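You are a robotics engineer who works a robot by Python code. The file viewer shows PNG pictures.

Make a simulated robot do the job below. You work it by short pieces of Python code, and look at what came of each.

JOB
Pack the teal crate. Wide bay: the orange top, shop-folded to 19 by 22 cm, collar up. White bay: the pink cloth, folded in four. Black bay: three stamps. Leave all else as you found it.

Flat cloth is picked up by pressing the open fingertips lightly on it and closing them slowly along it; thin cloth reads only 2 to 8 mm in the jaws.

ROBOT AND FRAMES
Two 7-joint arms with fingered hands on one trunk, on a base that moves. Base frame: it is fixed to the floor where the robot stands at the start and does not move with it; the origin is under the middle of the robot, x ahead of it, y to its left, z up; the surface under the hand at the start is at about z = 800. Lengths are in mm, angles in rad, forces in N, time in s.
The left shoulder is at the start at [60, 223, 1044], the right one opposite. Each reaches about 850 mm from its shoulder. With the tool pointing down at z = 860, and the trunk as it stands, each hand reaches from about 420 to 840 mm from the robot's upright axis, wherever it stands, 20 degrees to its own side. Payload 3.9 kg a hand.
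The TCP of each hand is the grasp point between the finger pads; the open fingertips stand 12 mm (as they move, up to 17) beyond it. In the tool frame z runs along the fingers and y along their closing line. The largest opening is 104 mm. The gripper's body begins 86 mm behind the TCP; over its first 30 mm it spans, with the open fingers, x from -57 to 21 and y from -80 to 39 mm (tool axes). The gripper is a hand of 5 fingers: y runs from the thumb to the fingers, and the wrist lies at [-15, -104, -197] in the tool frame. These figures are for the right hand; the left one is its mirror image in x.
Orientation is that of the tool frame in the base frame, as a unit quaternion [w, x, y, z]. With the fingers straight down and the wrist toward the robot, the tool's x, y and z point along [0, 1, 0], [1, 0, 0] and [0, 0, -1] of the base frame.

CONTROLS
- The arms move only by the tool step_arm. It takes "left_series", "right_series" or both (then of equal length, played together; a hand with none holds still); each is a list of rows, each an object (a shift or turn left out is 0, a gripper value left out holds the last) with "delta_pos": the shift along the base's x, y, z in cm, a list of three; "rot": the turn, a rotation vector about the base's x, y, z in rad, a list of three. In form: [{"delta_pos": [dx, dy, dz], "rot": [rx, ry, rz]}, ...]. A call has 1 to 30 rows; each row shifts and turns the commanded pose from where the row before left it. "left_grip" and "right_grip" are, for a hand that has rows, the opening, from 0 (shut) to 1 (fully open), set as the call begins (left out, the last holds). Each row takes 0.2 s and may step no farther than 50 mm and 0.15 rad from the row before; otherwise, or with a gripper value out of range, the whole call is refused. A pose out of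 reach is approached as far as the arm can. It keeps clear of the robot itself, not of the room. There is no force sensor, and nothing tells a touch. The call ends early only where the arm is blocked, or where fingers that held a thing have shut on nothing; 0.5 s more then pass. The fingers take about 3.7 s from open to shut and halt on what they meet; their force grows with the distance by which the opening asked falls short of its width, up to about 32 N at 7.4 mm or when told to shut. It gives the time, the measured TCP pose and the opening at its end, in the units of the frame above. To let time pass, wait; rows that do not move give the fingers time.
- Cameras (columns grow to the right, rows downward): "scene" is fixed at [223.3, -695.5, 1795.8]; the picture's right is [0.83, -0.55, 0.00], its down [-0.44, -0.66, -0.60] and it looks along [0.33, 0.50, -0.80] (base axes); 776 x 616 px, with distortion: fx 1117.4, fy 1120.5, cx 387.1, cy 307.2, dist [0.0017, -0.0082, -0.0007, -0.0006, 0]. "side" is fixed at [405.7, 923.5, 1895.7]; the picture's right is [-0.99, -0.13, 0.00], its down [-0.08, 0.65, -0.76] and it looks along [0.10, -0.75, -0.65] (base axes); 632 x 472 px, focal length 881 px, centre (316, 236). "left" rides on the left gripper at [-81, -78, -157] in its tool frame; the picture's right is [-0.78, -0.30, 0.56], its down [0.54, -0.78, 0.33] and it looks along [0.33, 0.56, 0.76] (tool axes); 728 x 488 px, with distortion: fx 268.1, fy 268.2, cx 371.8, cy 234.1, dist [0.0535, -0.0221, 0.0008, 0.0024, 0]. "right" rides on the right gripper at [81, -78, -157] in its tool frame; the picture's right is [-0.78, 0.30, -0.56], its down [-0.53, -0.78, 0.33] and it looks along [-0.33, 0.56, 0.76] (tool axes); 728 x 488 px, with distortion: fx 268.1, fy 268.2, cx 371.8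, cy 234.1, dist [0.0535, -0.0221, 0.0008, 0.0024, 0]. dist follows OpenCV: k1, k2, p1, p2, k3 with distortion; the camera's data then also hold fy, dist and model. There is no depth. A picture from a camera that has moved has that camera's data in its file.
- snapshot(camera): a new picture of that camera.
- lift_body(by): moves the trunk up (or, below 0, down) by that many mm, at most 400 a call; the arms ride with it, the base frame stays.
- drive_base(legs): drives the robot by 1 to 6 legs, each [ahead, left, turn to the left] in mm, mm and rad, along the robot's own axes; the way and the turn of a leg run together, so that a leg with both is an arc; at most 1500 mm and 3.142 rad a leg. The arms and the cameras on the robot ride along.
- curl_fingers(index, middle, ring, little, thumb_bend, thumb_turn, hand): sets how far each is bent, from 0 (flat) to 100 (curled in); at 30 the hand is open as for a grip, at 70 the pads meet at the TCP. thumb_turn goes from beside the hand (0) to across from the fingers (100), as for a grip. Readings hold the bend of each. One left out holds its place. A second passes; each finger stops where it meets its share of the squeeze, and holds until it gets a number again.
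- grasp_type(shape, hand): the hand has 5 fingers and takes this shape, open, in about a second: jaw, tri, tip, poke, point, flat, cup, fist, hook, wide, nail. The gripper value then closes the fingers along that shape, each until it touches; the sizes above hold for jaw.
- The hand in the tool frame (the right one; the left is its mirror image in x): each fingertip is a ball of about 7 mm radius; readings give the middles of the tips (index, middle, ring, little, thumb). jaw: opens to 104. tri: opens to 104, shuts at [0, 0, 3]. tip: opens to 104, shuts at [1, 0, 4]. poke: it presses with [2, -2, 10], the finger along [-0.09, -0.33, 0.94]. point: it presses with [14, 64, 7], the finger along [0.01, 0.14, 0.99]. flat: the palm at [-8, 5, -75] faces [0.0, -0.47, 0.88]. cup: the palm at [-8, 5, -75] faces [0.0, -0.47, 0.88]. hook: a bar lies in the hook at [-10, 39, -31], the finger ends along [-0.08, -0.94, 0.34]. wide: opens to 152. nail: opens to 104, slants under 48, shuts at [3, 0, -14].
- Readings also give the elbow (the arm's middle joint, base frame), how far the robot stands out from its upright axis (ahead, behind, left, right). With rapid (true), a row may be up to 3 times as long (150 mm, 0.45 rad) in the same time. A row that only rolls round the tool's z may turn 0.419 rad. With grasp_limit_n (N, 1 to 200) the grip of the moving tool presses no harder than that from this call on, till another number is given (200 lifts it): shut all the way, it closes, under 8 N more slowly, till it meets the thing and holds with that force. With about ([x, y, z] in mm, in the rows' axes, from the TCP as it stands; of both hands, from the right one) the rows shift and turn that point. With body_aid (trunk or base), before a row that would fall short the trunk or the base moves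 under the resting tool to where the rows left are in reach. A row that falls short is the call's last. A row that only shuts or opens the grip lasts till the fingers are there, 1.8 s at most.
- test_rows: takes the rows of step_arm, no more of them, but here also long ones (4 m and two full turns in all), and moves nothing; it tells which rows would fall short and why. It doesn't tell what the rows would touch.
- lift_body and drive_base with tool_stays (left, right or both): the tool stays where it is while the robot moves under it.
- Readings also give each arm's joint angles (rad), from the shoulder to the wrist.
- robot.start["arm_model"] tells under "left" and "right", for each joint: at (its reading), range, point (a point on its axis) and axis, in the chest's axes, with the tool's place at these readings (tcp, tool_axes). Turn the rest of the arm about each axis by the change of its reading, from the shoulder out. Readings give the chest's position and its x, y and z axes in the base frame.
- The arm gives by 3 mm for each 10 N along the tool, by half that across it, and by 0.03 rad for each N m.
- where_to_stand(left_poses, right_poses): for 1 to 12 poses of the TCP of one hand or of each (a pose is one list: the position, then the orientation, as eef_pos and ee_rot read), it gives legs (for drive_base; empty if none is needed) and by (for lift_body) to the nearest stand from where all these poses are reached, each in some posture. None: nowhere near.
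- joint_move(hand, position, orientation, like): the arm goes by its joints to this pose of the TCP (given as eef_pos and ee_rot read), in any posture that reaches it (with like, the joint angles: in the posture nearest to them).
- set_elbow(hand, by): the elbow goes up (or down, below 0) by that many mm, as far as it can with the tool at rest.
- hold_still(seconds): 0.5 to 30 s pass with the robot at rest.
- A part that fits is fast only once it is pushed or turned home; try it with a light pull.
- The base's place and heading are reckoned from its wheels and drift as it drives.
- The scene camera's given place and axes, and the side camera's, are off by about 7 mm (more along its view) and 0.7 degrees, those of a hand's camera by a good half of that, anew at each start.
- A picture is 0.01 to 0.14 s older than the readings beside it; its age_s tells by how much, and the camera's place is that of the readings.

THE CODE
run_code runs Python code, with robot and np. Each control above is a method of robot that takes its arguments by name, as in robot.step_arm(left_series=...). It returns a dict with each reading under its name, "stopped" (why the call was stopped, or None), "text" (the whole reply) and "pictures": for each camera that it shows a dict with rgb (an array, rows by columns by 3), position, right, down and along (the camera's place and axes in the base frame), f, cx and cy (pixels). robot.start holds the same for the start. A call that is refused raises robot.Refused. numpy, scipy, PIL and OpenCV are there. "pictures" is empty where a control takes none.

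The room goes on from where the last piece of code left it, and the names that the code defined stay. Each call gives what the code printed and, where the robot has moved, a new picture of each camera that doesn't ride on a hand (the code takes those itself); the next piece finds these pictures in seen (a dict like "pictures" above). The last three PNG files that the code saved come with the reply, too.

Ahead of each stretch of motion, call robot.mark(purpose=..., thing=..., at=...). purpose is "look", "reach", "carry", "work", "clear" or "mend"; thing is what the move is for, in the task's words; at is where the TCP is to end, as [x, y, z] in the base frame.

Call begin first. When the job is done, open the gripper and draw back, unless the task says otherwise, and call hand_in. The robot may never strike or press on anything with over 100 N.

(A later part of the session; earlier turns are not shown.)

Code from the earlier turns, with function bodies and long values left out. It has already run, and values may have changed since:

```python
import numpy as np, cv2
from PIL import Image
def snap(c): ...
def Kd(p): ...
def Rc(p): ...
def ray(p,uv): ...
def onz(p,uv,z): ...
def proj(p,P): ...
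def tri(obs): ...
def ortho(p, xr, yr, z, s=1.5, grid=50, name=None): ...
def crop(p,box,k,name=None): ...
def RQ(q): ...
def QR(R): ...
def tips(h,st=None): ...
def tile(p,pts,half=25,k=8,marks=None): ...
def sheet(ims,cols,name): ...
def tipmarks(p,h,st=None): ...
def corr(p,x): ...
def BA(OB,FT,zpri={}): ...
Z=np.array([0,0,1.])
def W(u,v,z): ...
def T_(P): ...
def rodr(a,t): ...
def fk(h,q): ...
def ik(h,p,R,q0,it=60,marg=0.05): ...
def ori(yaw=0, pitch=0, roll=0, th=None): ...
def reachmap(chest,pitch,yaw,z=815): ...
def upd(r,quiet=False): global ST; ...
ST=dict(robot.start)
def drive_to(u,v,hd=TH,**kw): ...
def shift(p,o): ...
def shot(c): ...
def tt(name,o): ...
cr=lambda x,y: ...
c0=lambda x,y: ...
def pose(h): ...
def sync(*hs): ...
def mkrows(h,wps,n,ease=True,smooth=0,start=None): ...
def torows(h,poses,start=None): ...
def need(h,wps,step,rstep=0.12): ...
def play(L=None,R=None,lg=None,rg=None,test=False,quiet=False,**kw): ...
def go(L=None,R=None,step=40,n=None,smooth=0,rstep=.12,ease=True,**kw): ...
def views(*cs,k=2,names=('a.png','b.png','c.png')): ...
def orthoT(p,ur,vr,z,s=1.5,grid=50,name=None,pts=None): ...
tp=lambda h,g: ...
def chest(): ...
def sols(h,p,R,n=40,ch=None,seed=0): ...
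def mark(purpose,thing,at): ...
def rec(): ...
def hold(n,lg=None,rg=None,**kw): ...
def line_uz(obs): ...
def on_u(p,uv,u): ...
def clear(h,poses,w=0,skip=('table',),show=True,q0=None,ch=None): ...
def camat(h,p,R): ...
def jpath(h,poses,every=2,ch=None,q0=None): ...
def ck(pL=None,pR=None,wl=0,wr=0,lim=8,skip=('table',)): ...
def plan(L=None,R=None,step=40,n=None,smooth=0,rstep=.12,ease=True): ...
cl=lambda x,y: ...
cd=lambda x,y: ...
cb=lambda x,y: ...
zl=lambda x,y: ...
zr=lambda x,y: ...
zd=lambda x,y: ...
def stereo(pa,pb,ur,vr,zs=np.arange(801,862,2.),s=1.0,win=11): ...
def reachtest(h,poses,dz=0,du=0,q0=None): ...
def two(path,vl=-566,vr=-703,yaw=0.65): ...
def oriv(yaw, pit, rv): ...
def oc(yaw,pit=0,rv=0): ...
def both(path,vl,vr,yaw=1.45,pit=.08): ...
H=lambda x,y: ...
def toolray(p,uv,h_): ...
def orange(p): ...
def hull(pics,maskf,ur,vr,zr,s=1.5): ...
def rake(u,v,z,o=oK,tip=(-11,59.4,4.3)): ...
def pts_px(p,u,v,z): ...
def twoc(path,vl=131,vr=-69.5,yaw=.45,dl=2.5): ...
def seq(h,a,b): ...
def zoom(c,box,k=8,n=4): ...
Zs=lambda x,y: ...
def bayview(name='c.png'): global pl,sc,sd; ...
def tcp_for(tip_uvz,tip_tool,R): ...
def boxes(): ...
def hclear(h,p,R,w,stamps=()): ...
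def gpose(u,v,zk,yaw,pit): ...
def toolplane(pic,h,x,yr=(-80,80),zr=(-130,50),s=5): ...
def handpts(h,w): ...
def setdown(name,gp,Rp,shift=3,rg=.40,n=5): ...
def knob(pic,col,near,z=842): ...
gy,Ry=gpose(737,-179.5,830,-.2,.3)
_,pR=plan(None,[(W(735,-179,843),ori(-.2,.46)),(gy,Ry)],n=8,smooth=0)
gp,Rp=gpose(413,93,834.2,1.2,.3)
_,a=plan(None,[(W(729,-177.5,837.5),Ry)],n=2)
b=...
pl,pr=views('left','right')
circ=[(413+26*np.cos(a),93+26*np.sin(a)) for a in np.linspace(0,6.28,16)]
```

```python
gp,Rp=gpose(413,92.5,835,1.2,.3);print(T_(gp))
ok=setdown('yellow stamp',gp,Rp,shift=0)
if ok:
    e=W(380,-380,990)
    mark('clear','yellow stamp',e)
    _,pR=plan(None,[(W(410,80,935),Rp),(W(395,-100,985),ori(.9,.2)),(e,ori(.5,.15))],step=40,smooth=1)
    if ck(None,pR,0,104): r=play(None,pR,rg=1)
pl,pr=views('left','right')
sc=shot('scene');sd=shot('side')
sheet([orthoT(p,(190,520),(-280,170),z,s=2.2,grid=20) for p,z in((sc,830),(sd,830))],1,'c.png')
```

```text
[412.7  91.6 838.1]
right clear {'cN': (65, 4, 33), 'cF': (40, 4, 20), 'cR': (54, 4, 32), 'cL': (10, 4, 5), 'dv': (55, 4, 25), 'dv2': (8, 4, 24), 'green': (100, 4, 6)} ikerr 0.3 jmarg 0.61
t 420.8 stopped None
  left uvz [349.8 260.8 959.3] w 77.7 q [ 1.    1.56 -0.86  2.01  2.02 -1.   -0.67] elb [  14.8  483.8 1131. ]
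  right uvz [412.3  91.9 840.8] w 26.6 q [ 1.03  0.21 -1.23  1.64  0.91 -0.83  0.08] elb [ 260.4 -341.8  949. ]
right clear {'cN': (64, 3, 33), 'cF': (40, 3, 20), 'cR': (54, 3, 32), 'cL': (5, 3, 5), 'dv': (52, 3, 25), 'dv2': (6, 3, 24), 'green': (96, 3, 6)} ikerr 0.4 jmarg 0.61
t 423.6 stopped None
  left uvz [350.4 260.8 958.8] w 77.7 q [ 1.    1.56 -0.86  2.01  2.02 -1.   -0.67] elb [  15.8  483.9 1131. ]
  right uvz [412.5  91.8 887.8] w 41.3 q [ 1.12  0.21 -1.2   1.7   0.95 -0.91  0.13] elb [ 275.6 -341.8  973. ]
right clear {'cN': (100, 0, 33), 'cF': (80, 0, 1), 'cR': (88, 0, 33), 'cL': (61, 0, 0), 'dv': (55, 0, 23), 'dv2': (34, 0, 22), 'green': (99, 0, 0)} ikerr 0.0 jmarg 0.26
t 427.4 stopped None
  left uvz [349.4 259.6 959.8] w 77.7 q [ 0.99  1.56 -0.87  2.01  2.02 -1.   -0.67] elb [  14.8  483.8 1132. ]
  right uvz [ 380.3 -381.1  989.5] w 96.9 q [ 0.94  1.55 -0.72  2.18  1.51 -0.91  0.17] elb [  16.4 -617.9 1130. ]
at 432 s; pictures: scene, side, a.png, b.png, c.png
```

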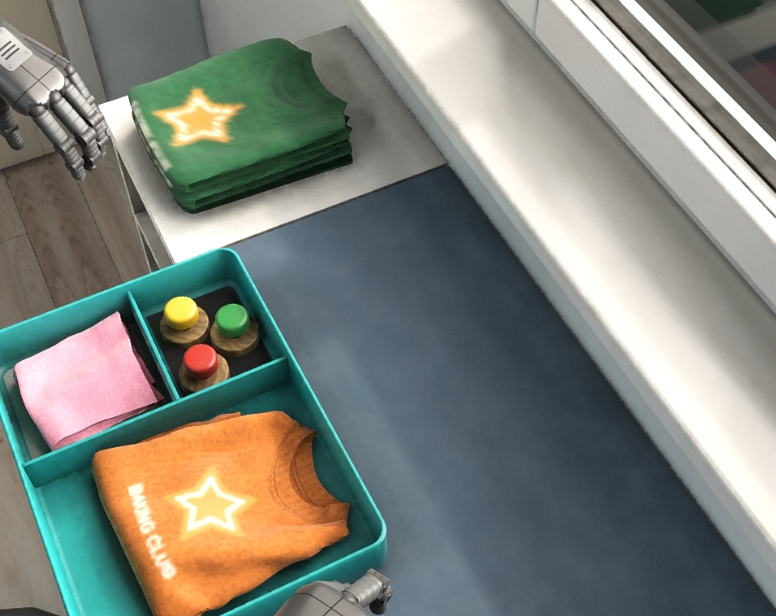

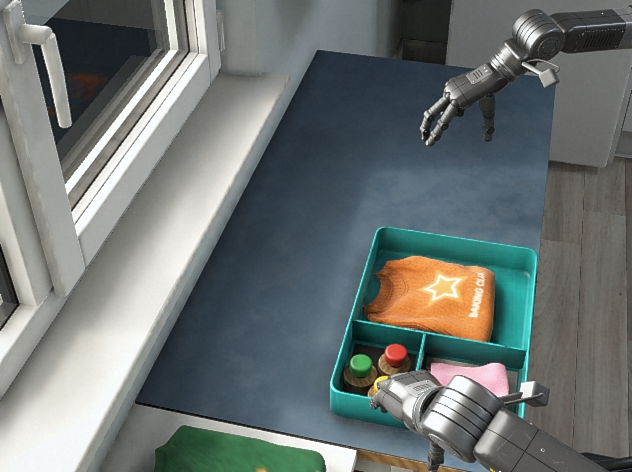

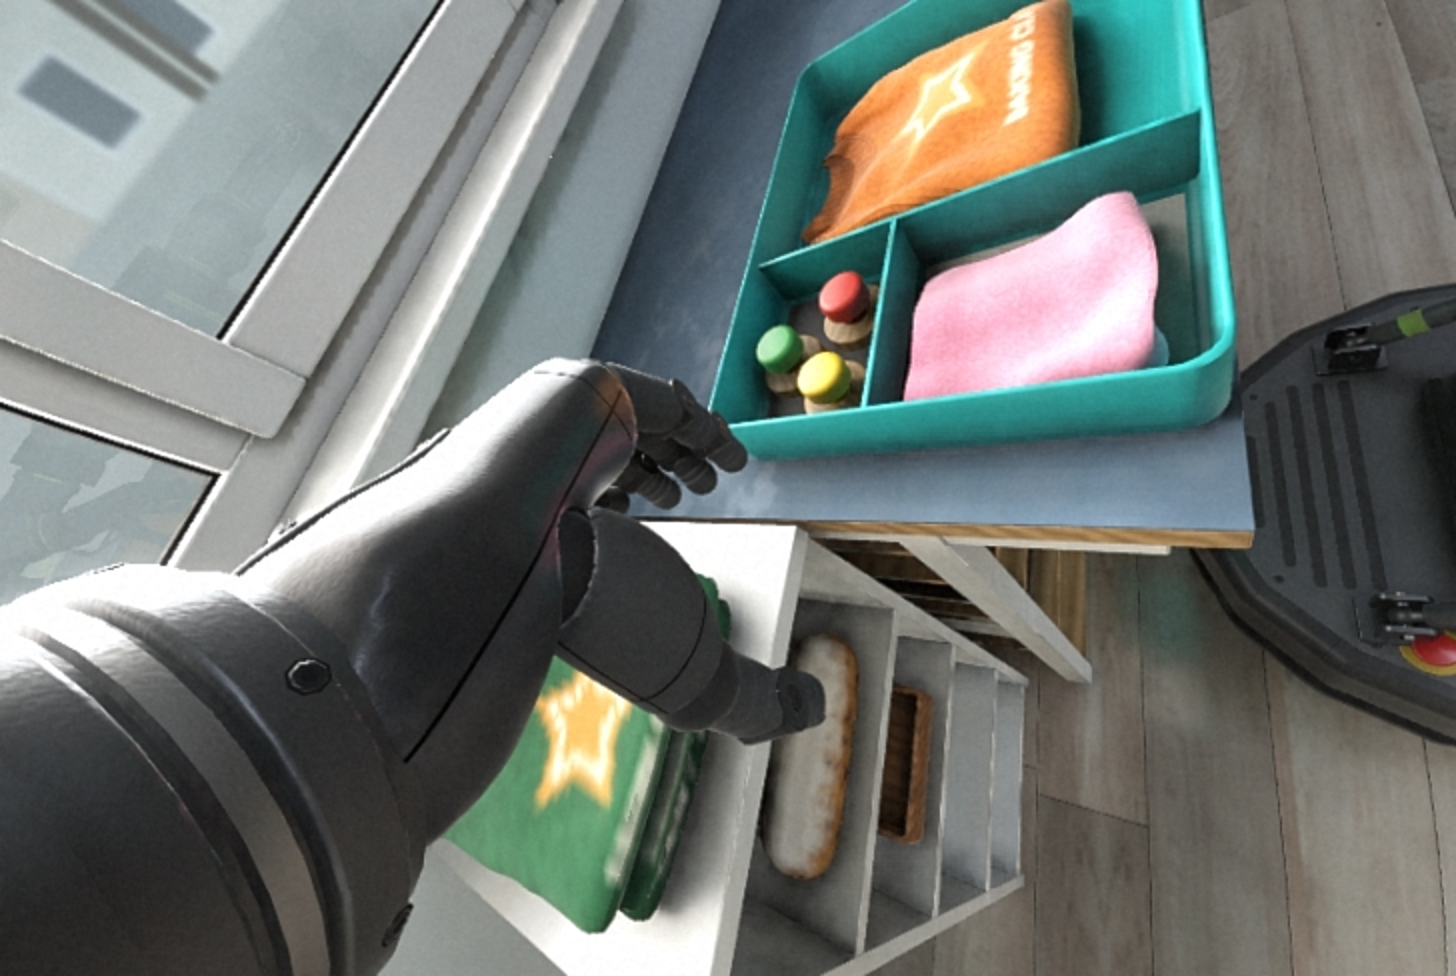

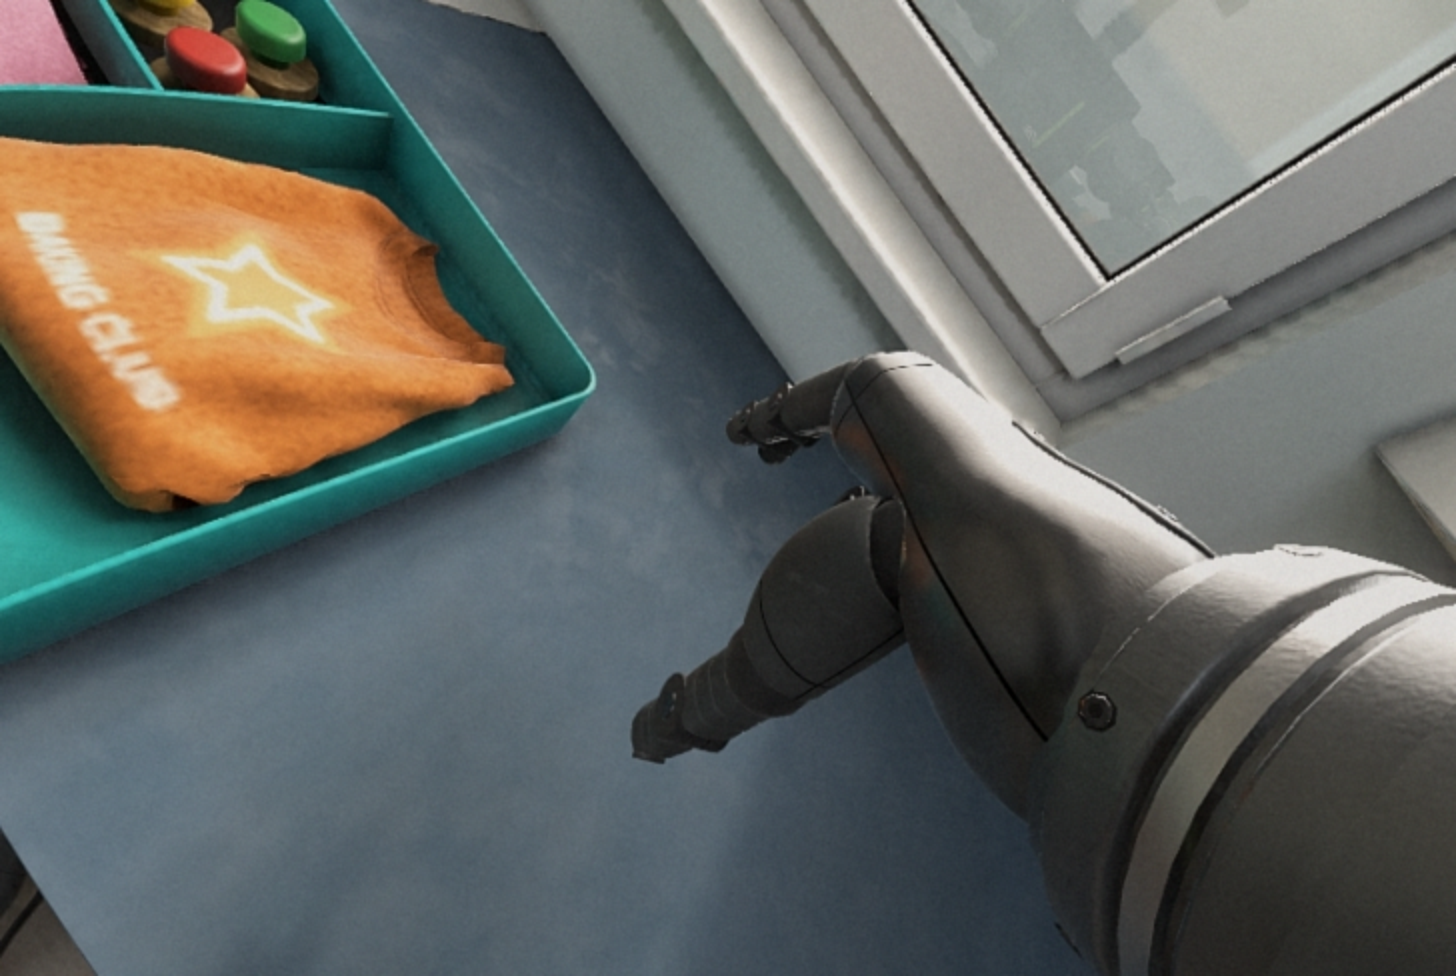

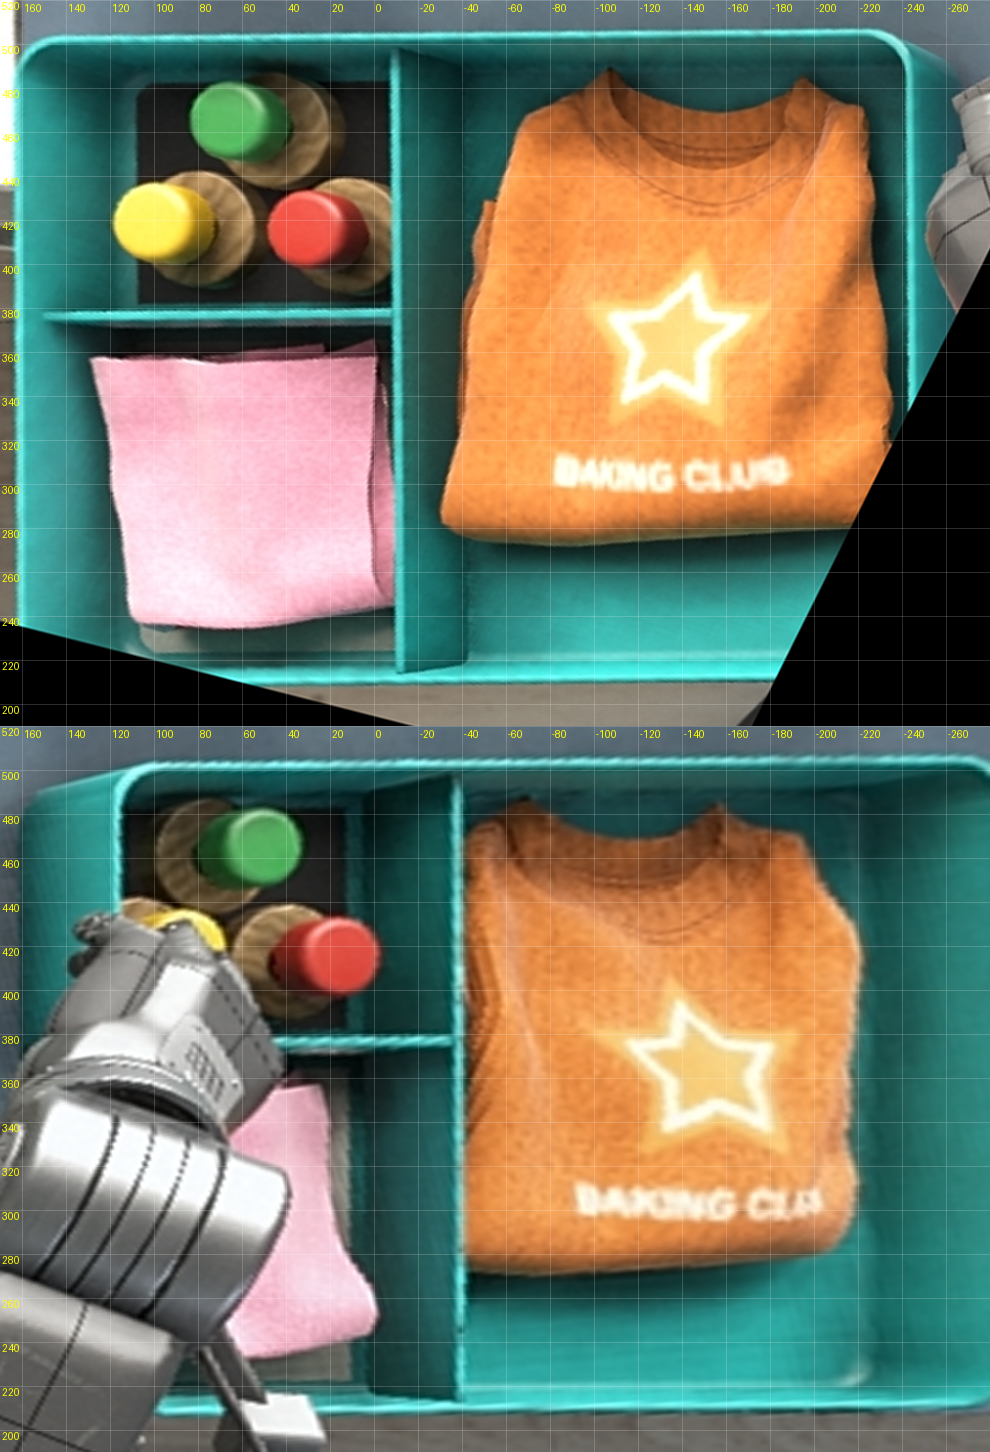

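```python
S0=robot.start['pictures']
ims=[Image.fromarray(S0['scene']['rgb']),Image.fromarray(sc['rgb']),Image.fromarray(S0['side']['rgb']).resize((776,580)),Image.fromarray(sd['rgb']).resize((776,580))]
sheet(ims,2,'a.png')
sheet([orthoT(p,(250,510),(-270,0),825,s=3,grid=10) for p in(pr,sc)],2,'b.png')
print({k:v for k,v in ST.items() if 'open' in k or 'width' in k})
```

```text
{'left_grip_width': 77.7, 'right_grip_width': 96.9}
at 432 s; pictures: a.png, b.png
```

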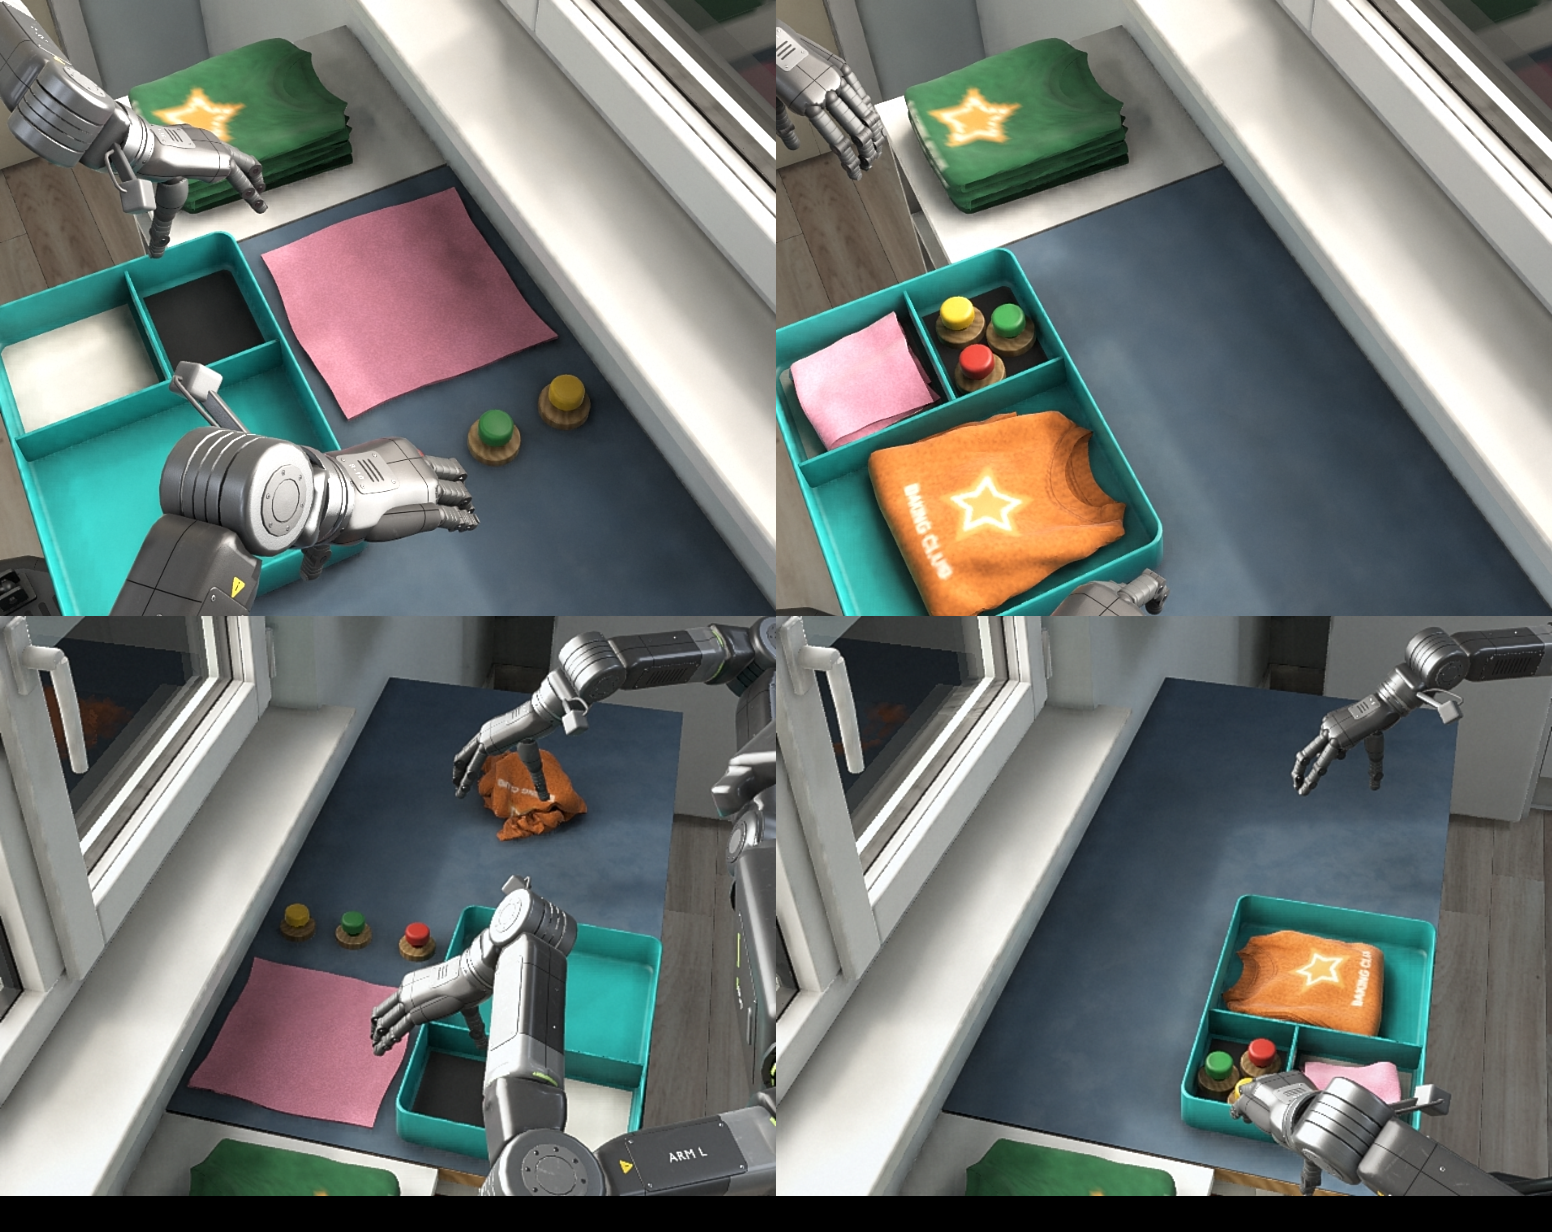

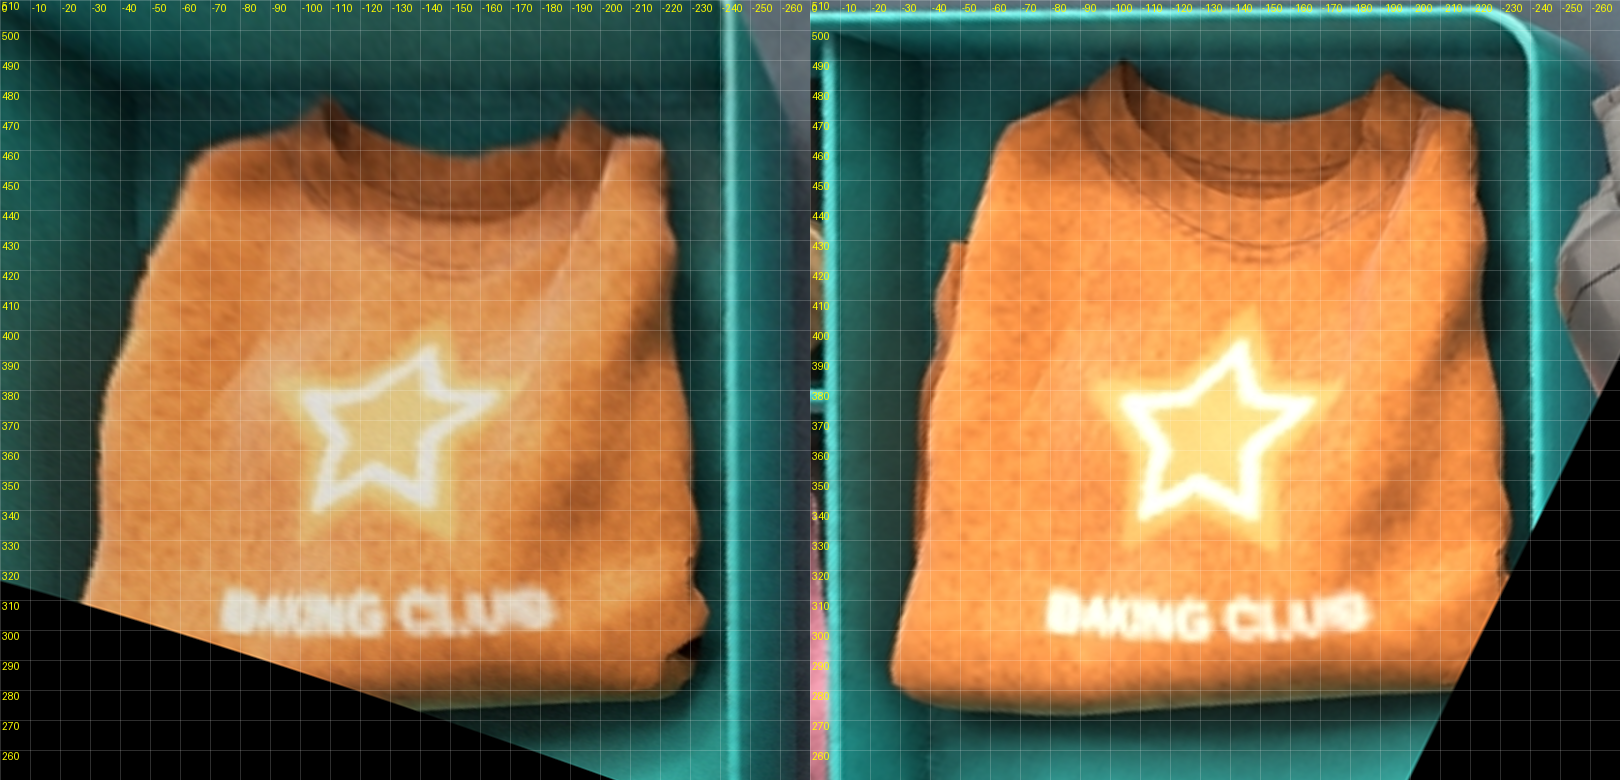

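Request:
hand_in()

```text
Handed in.
```

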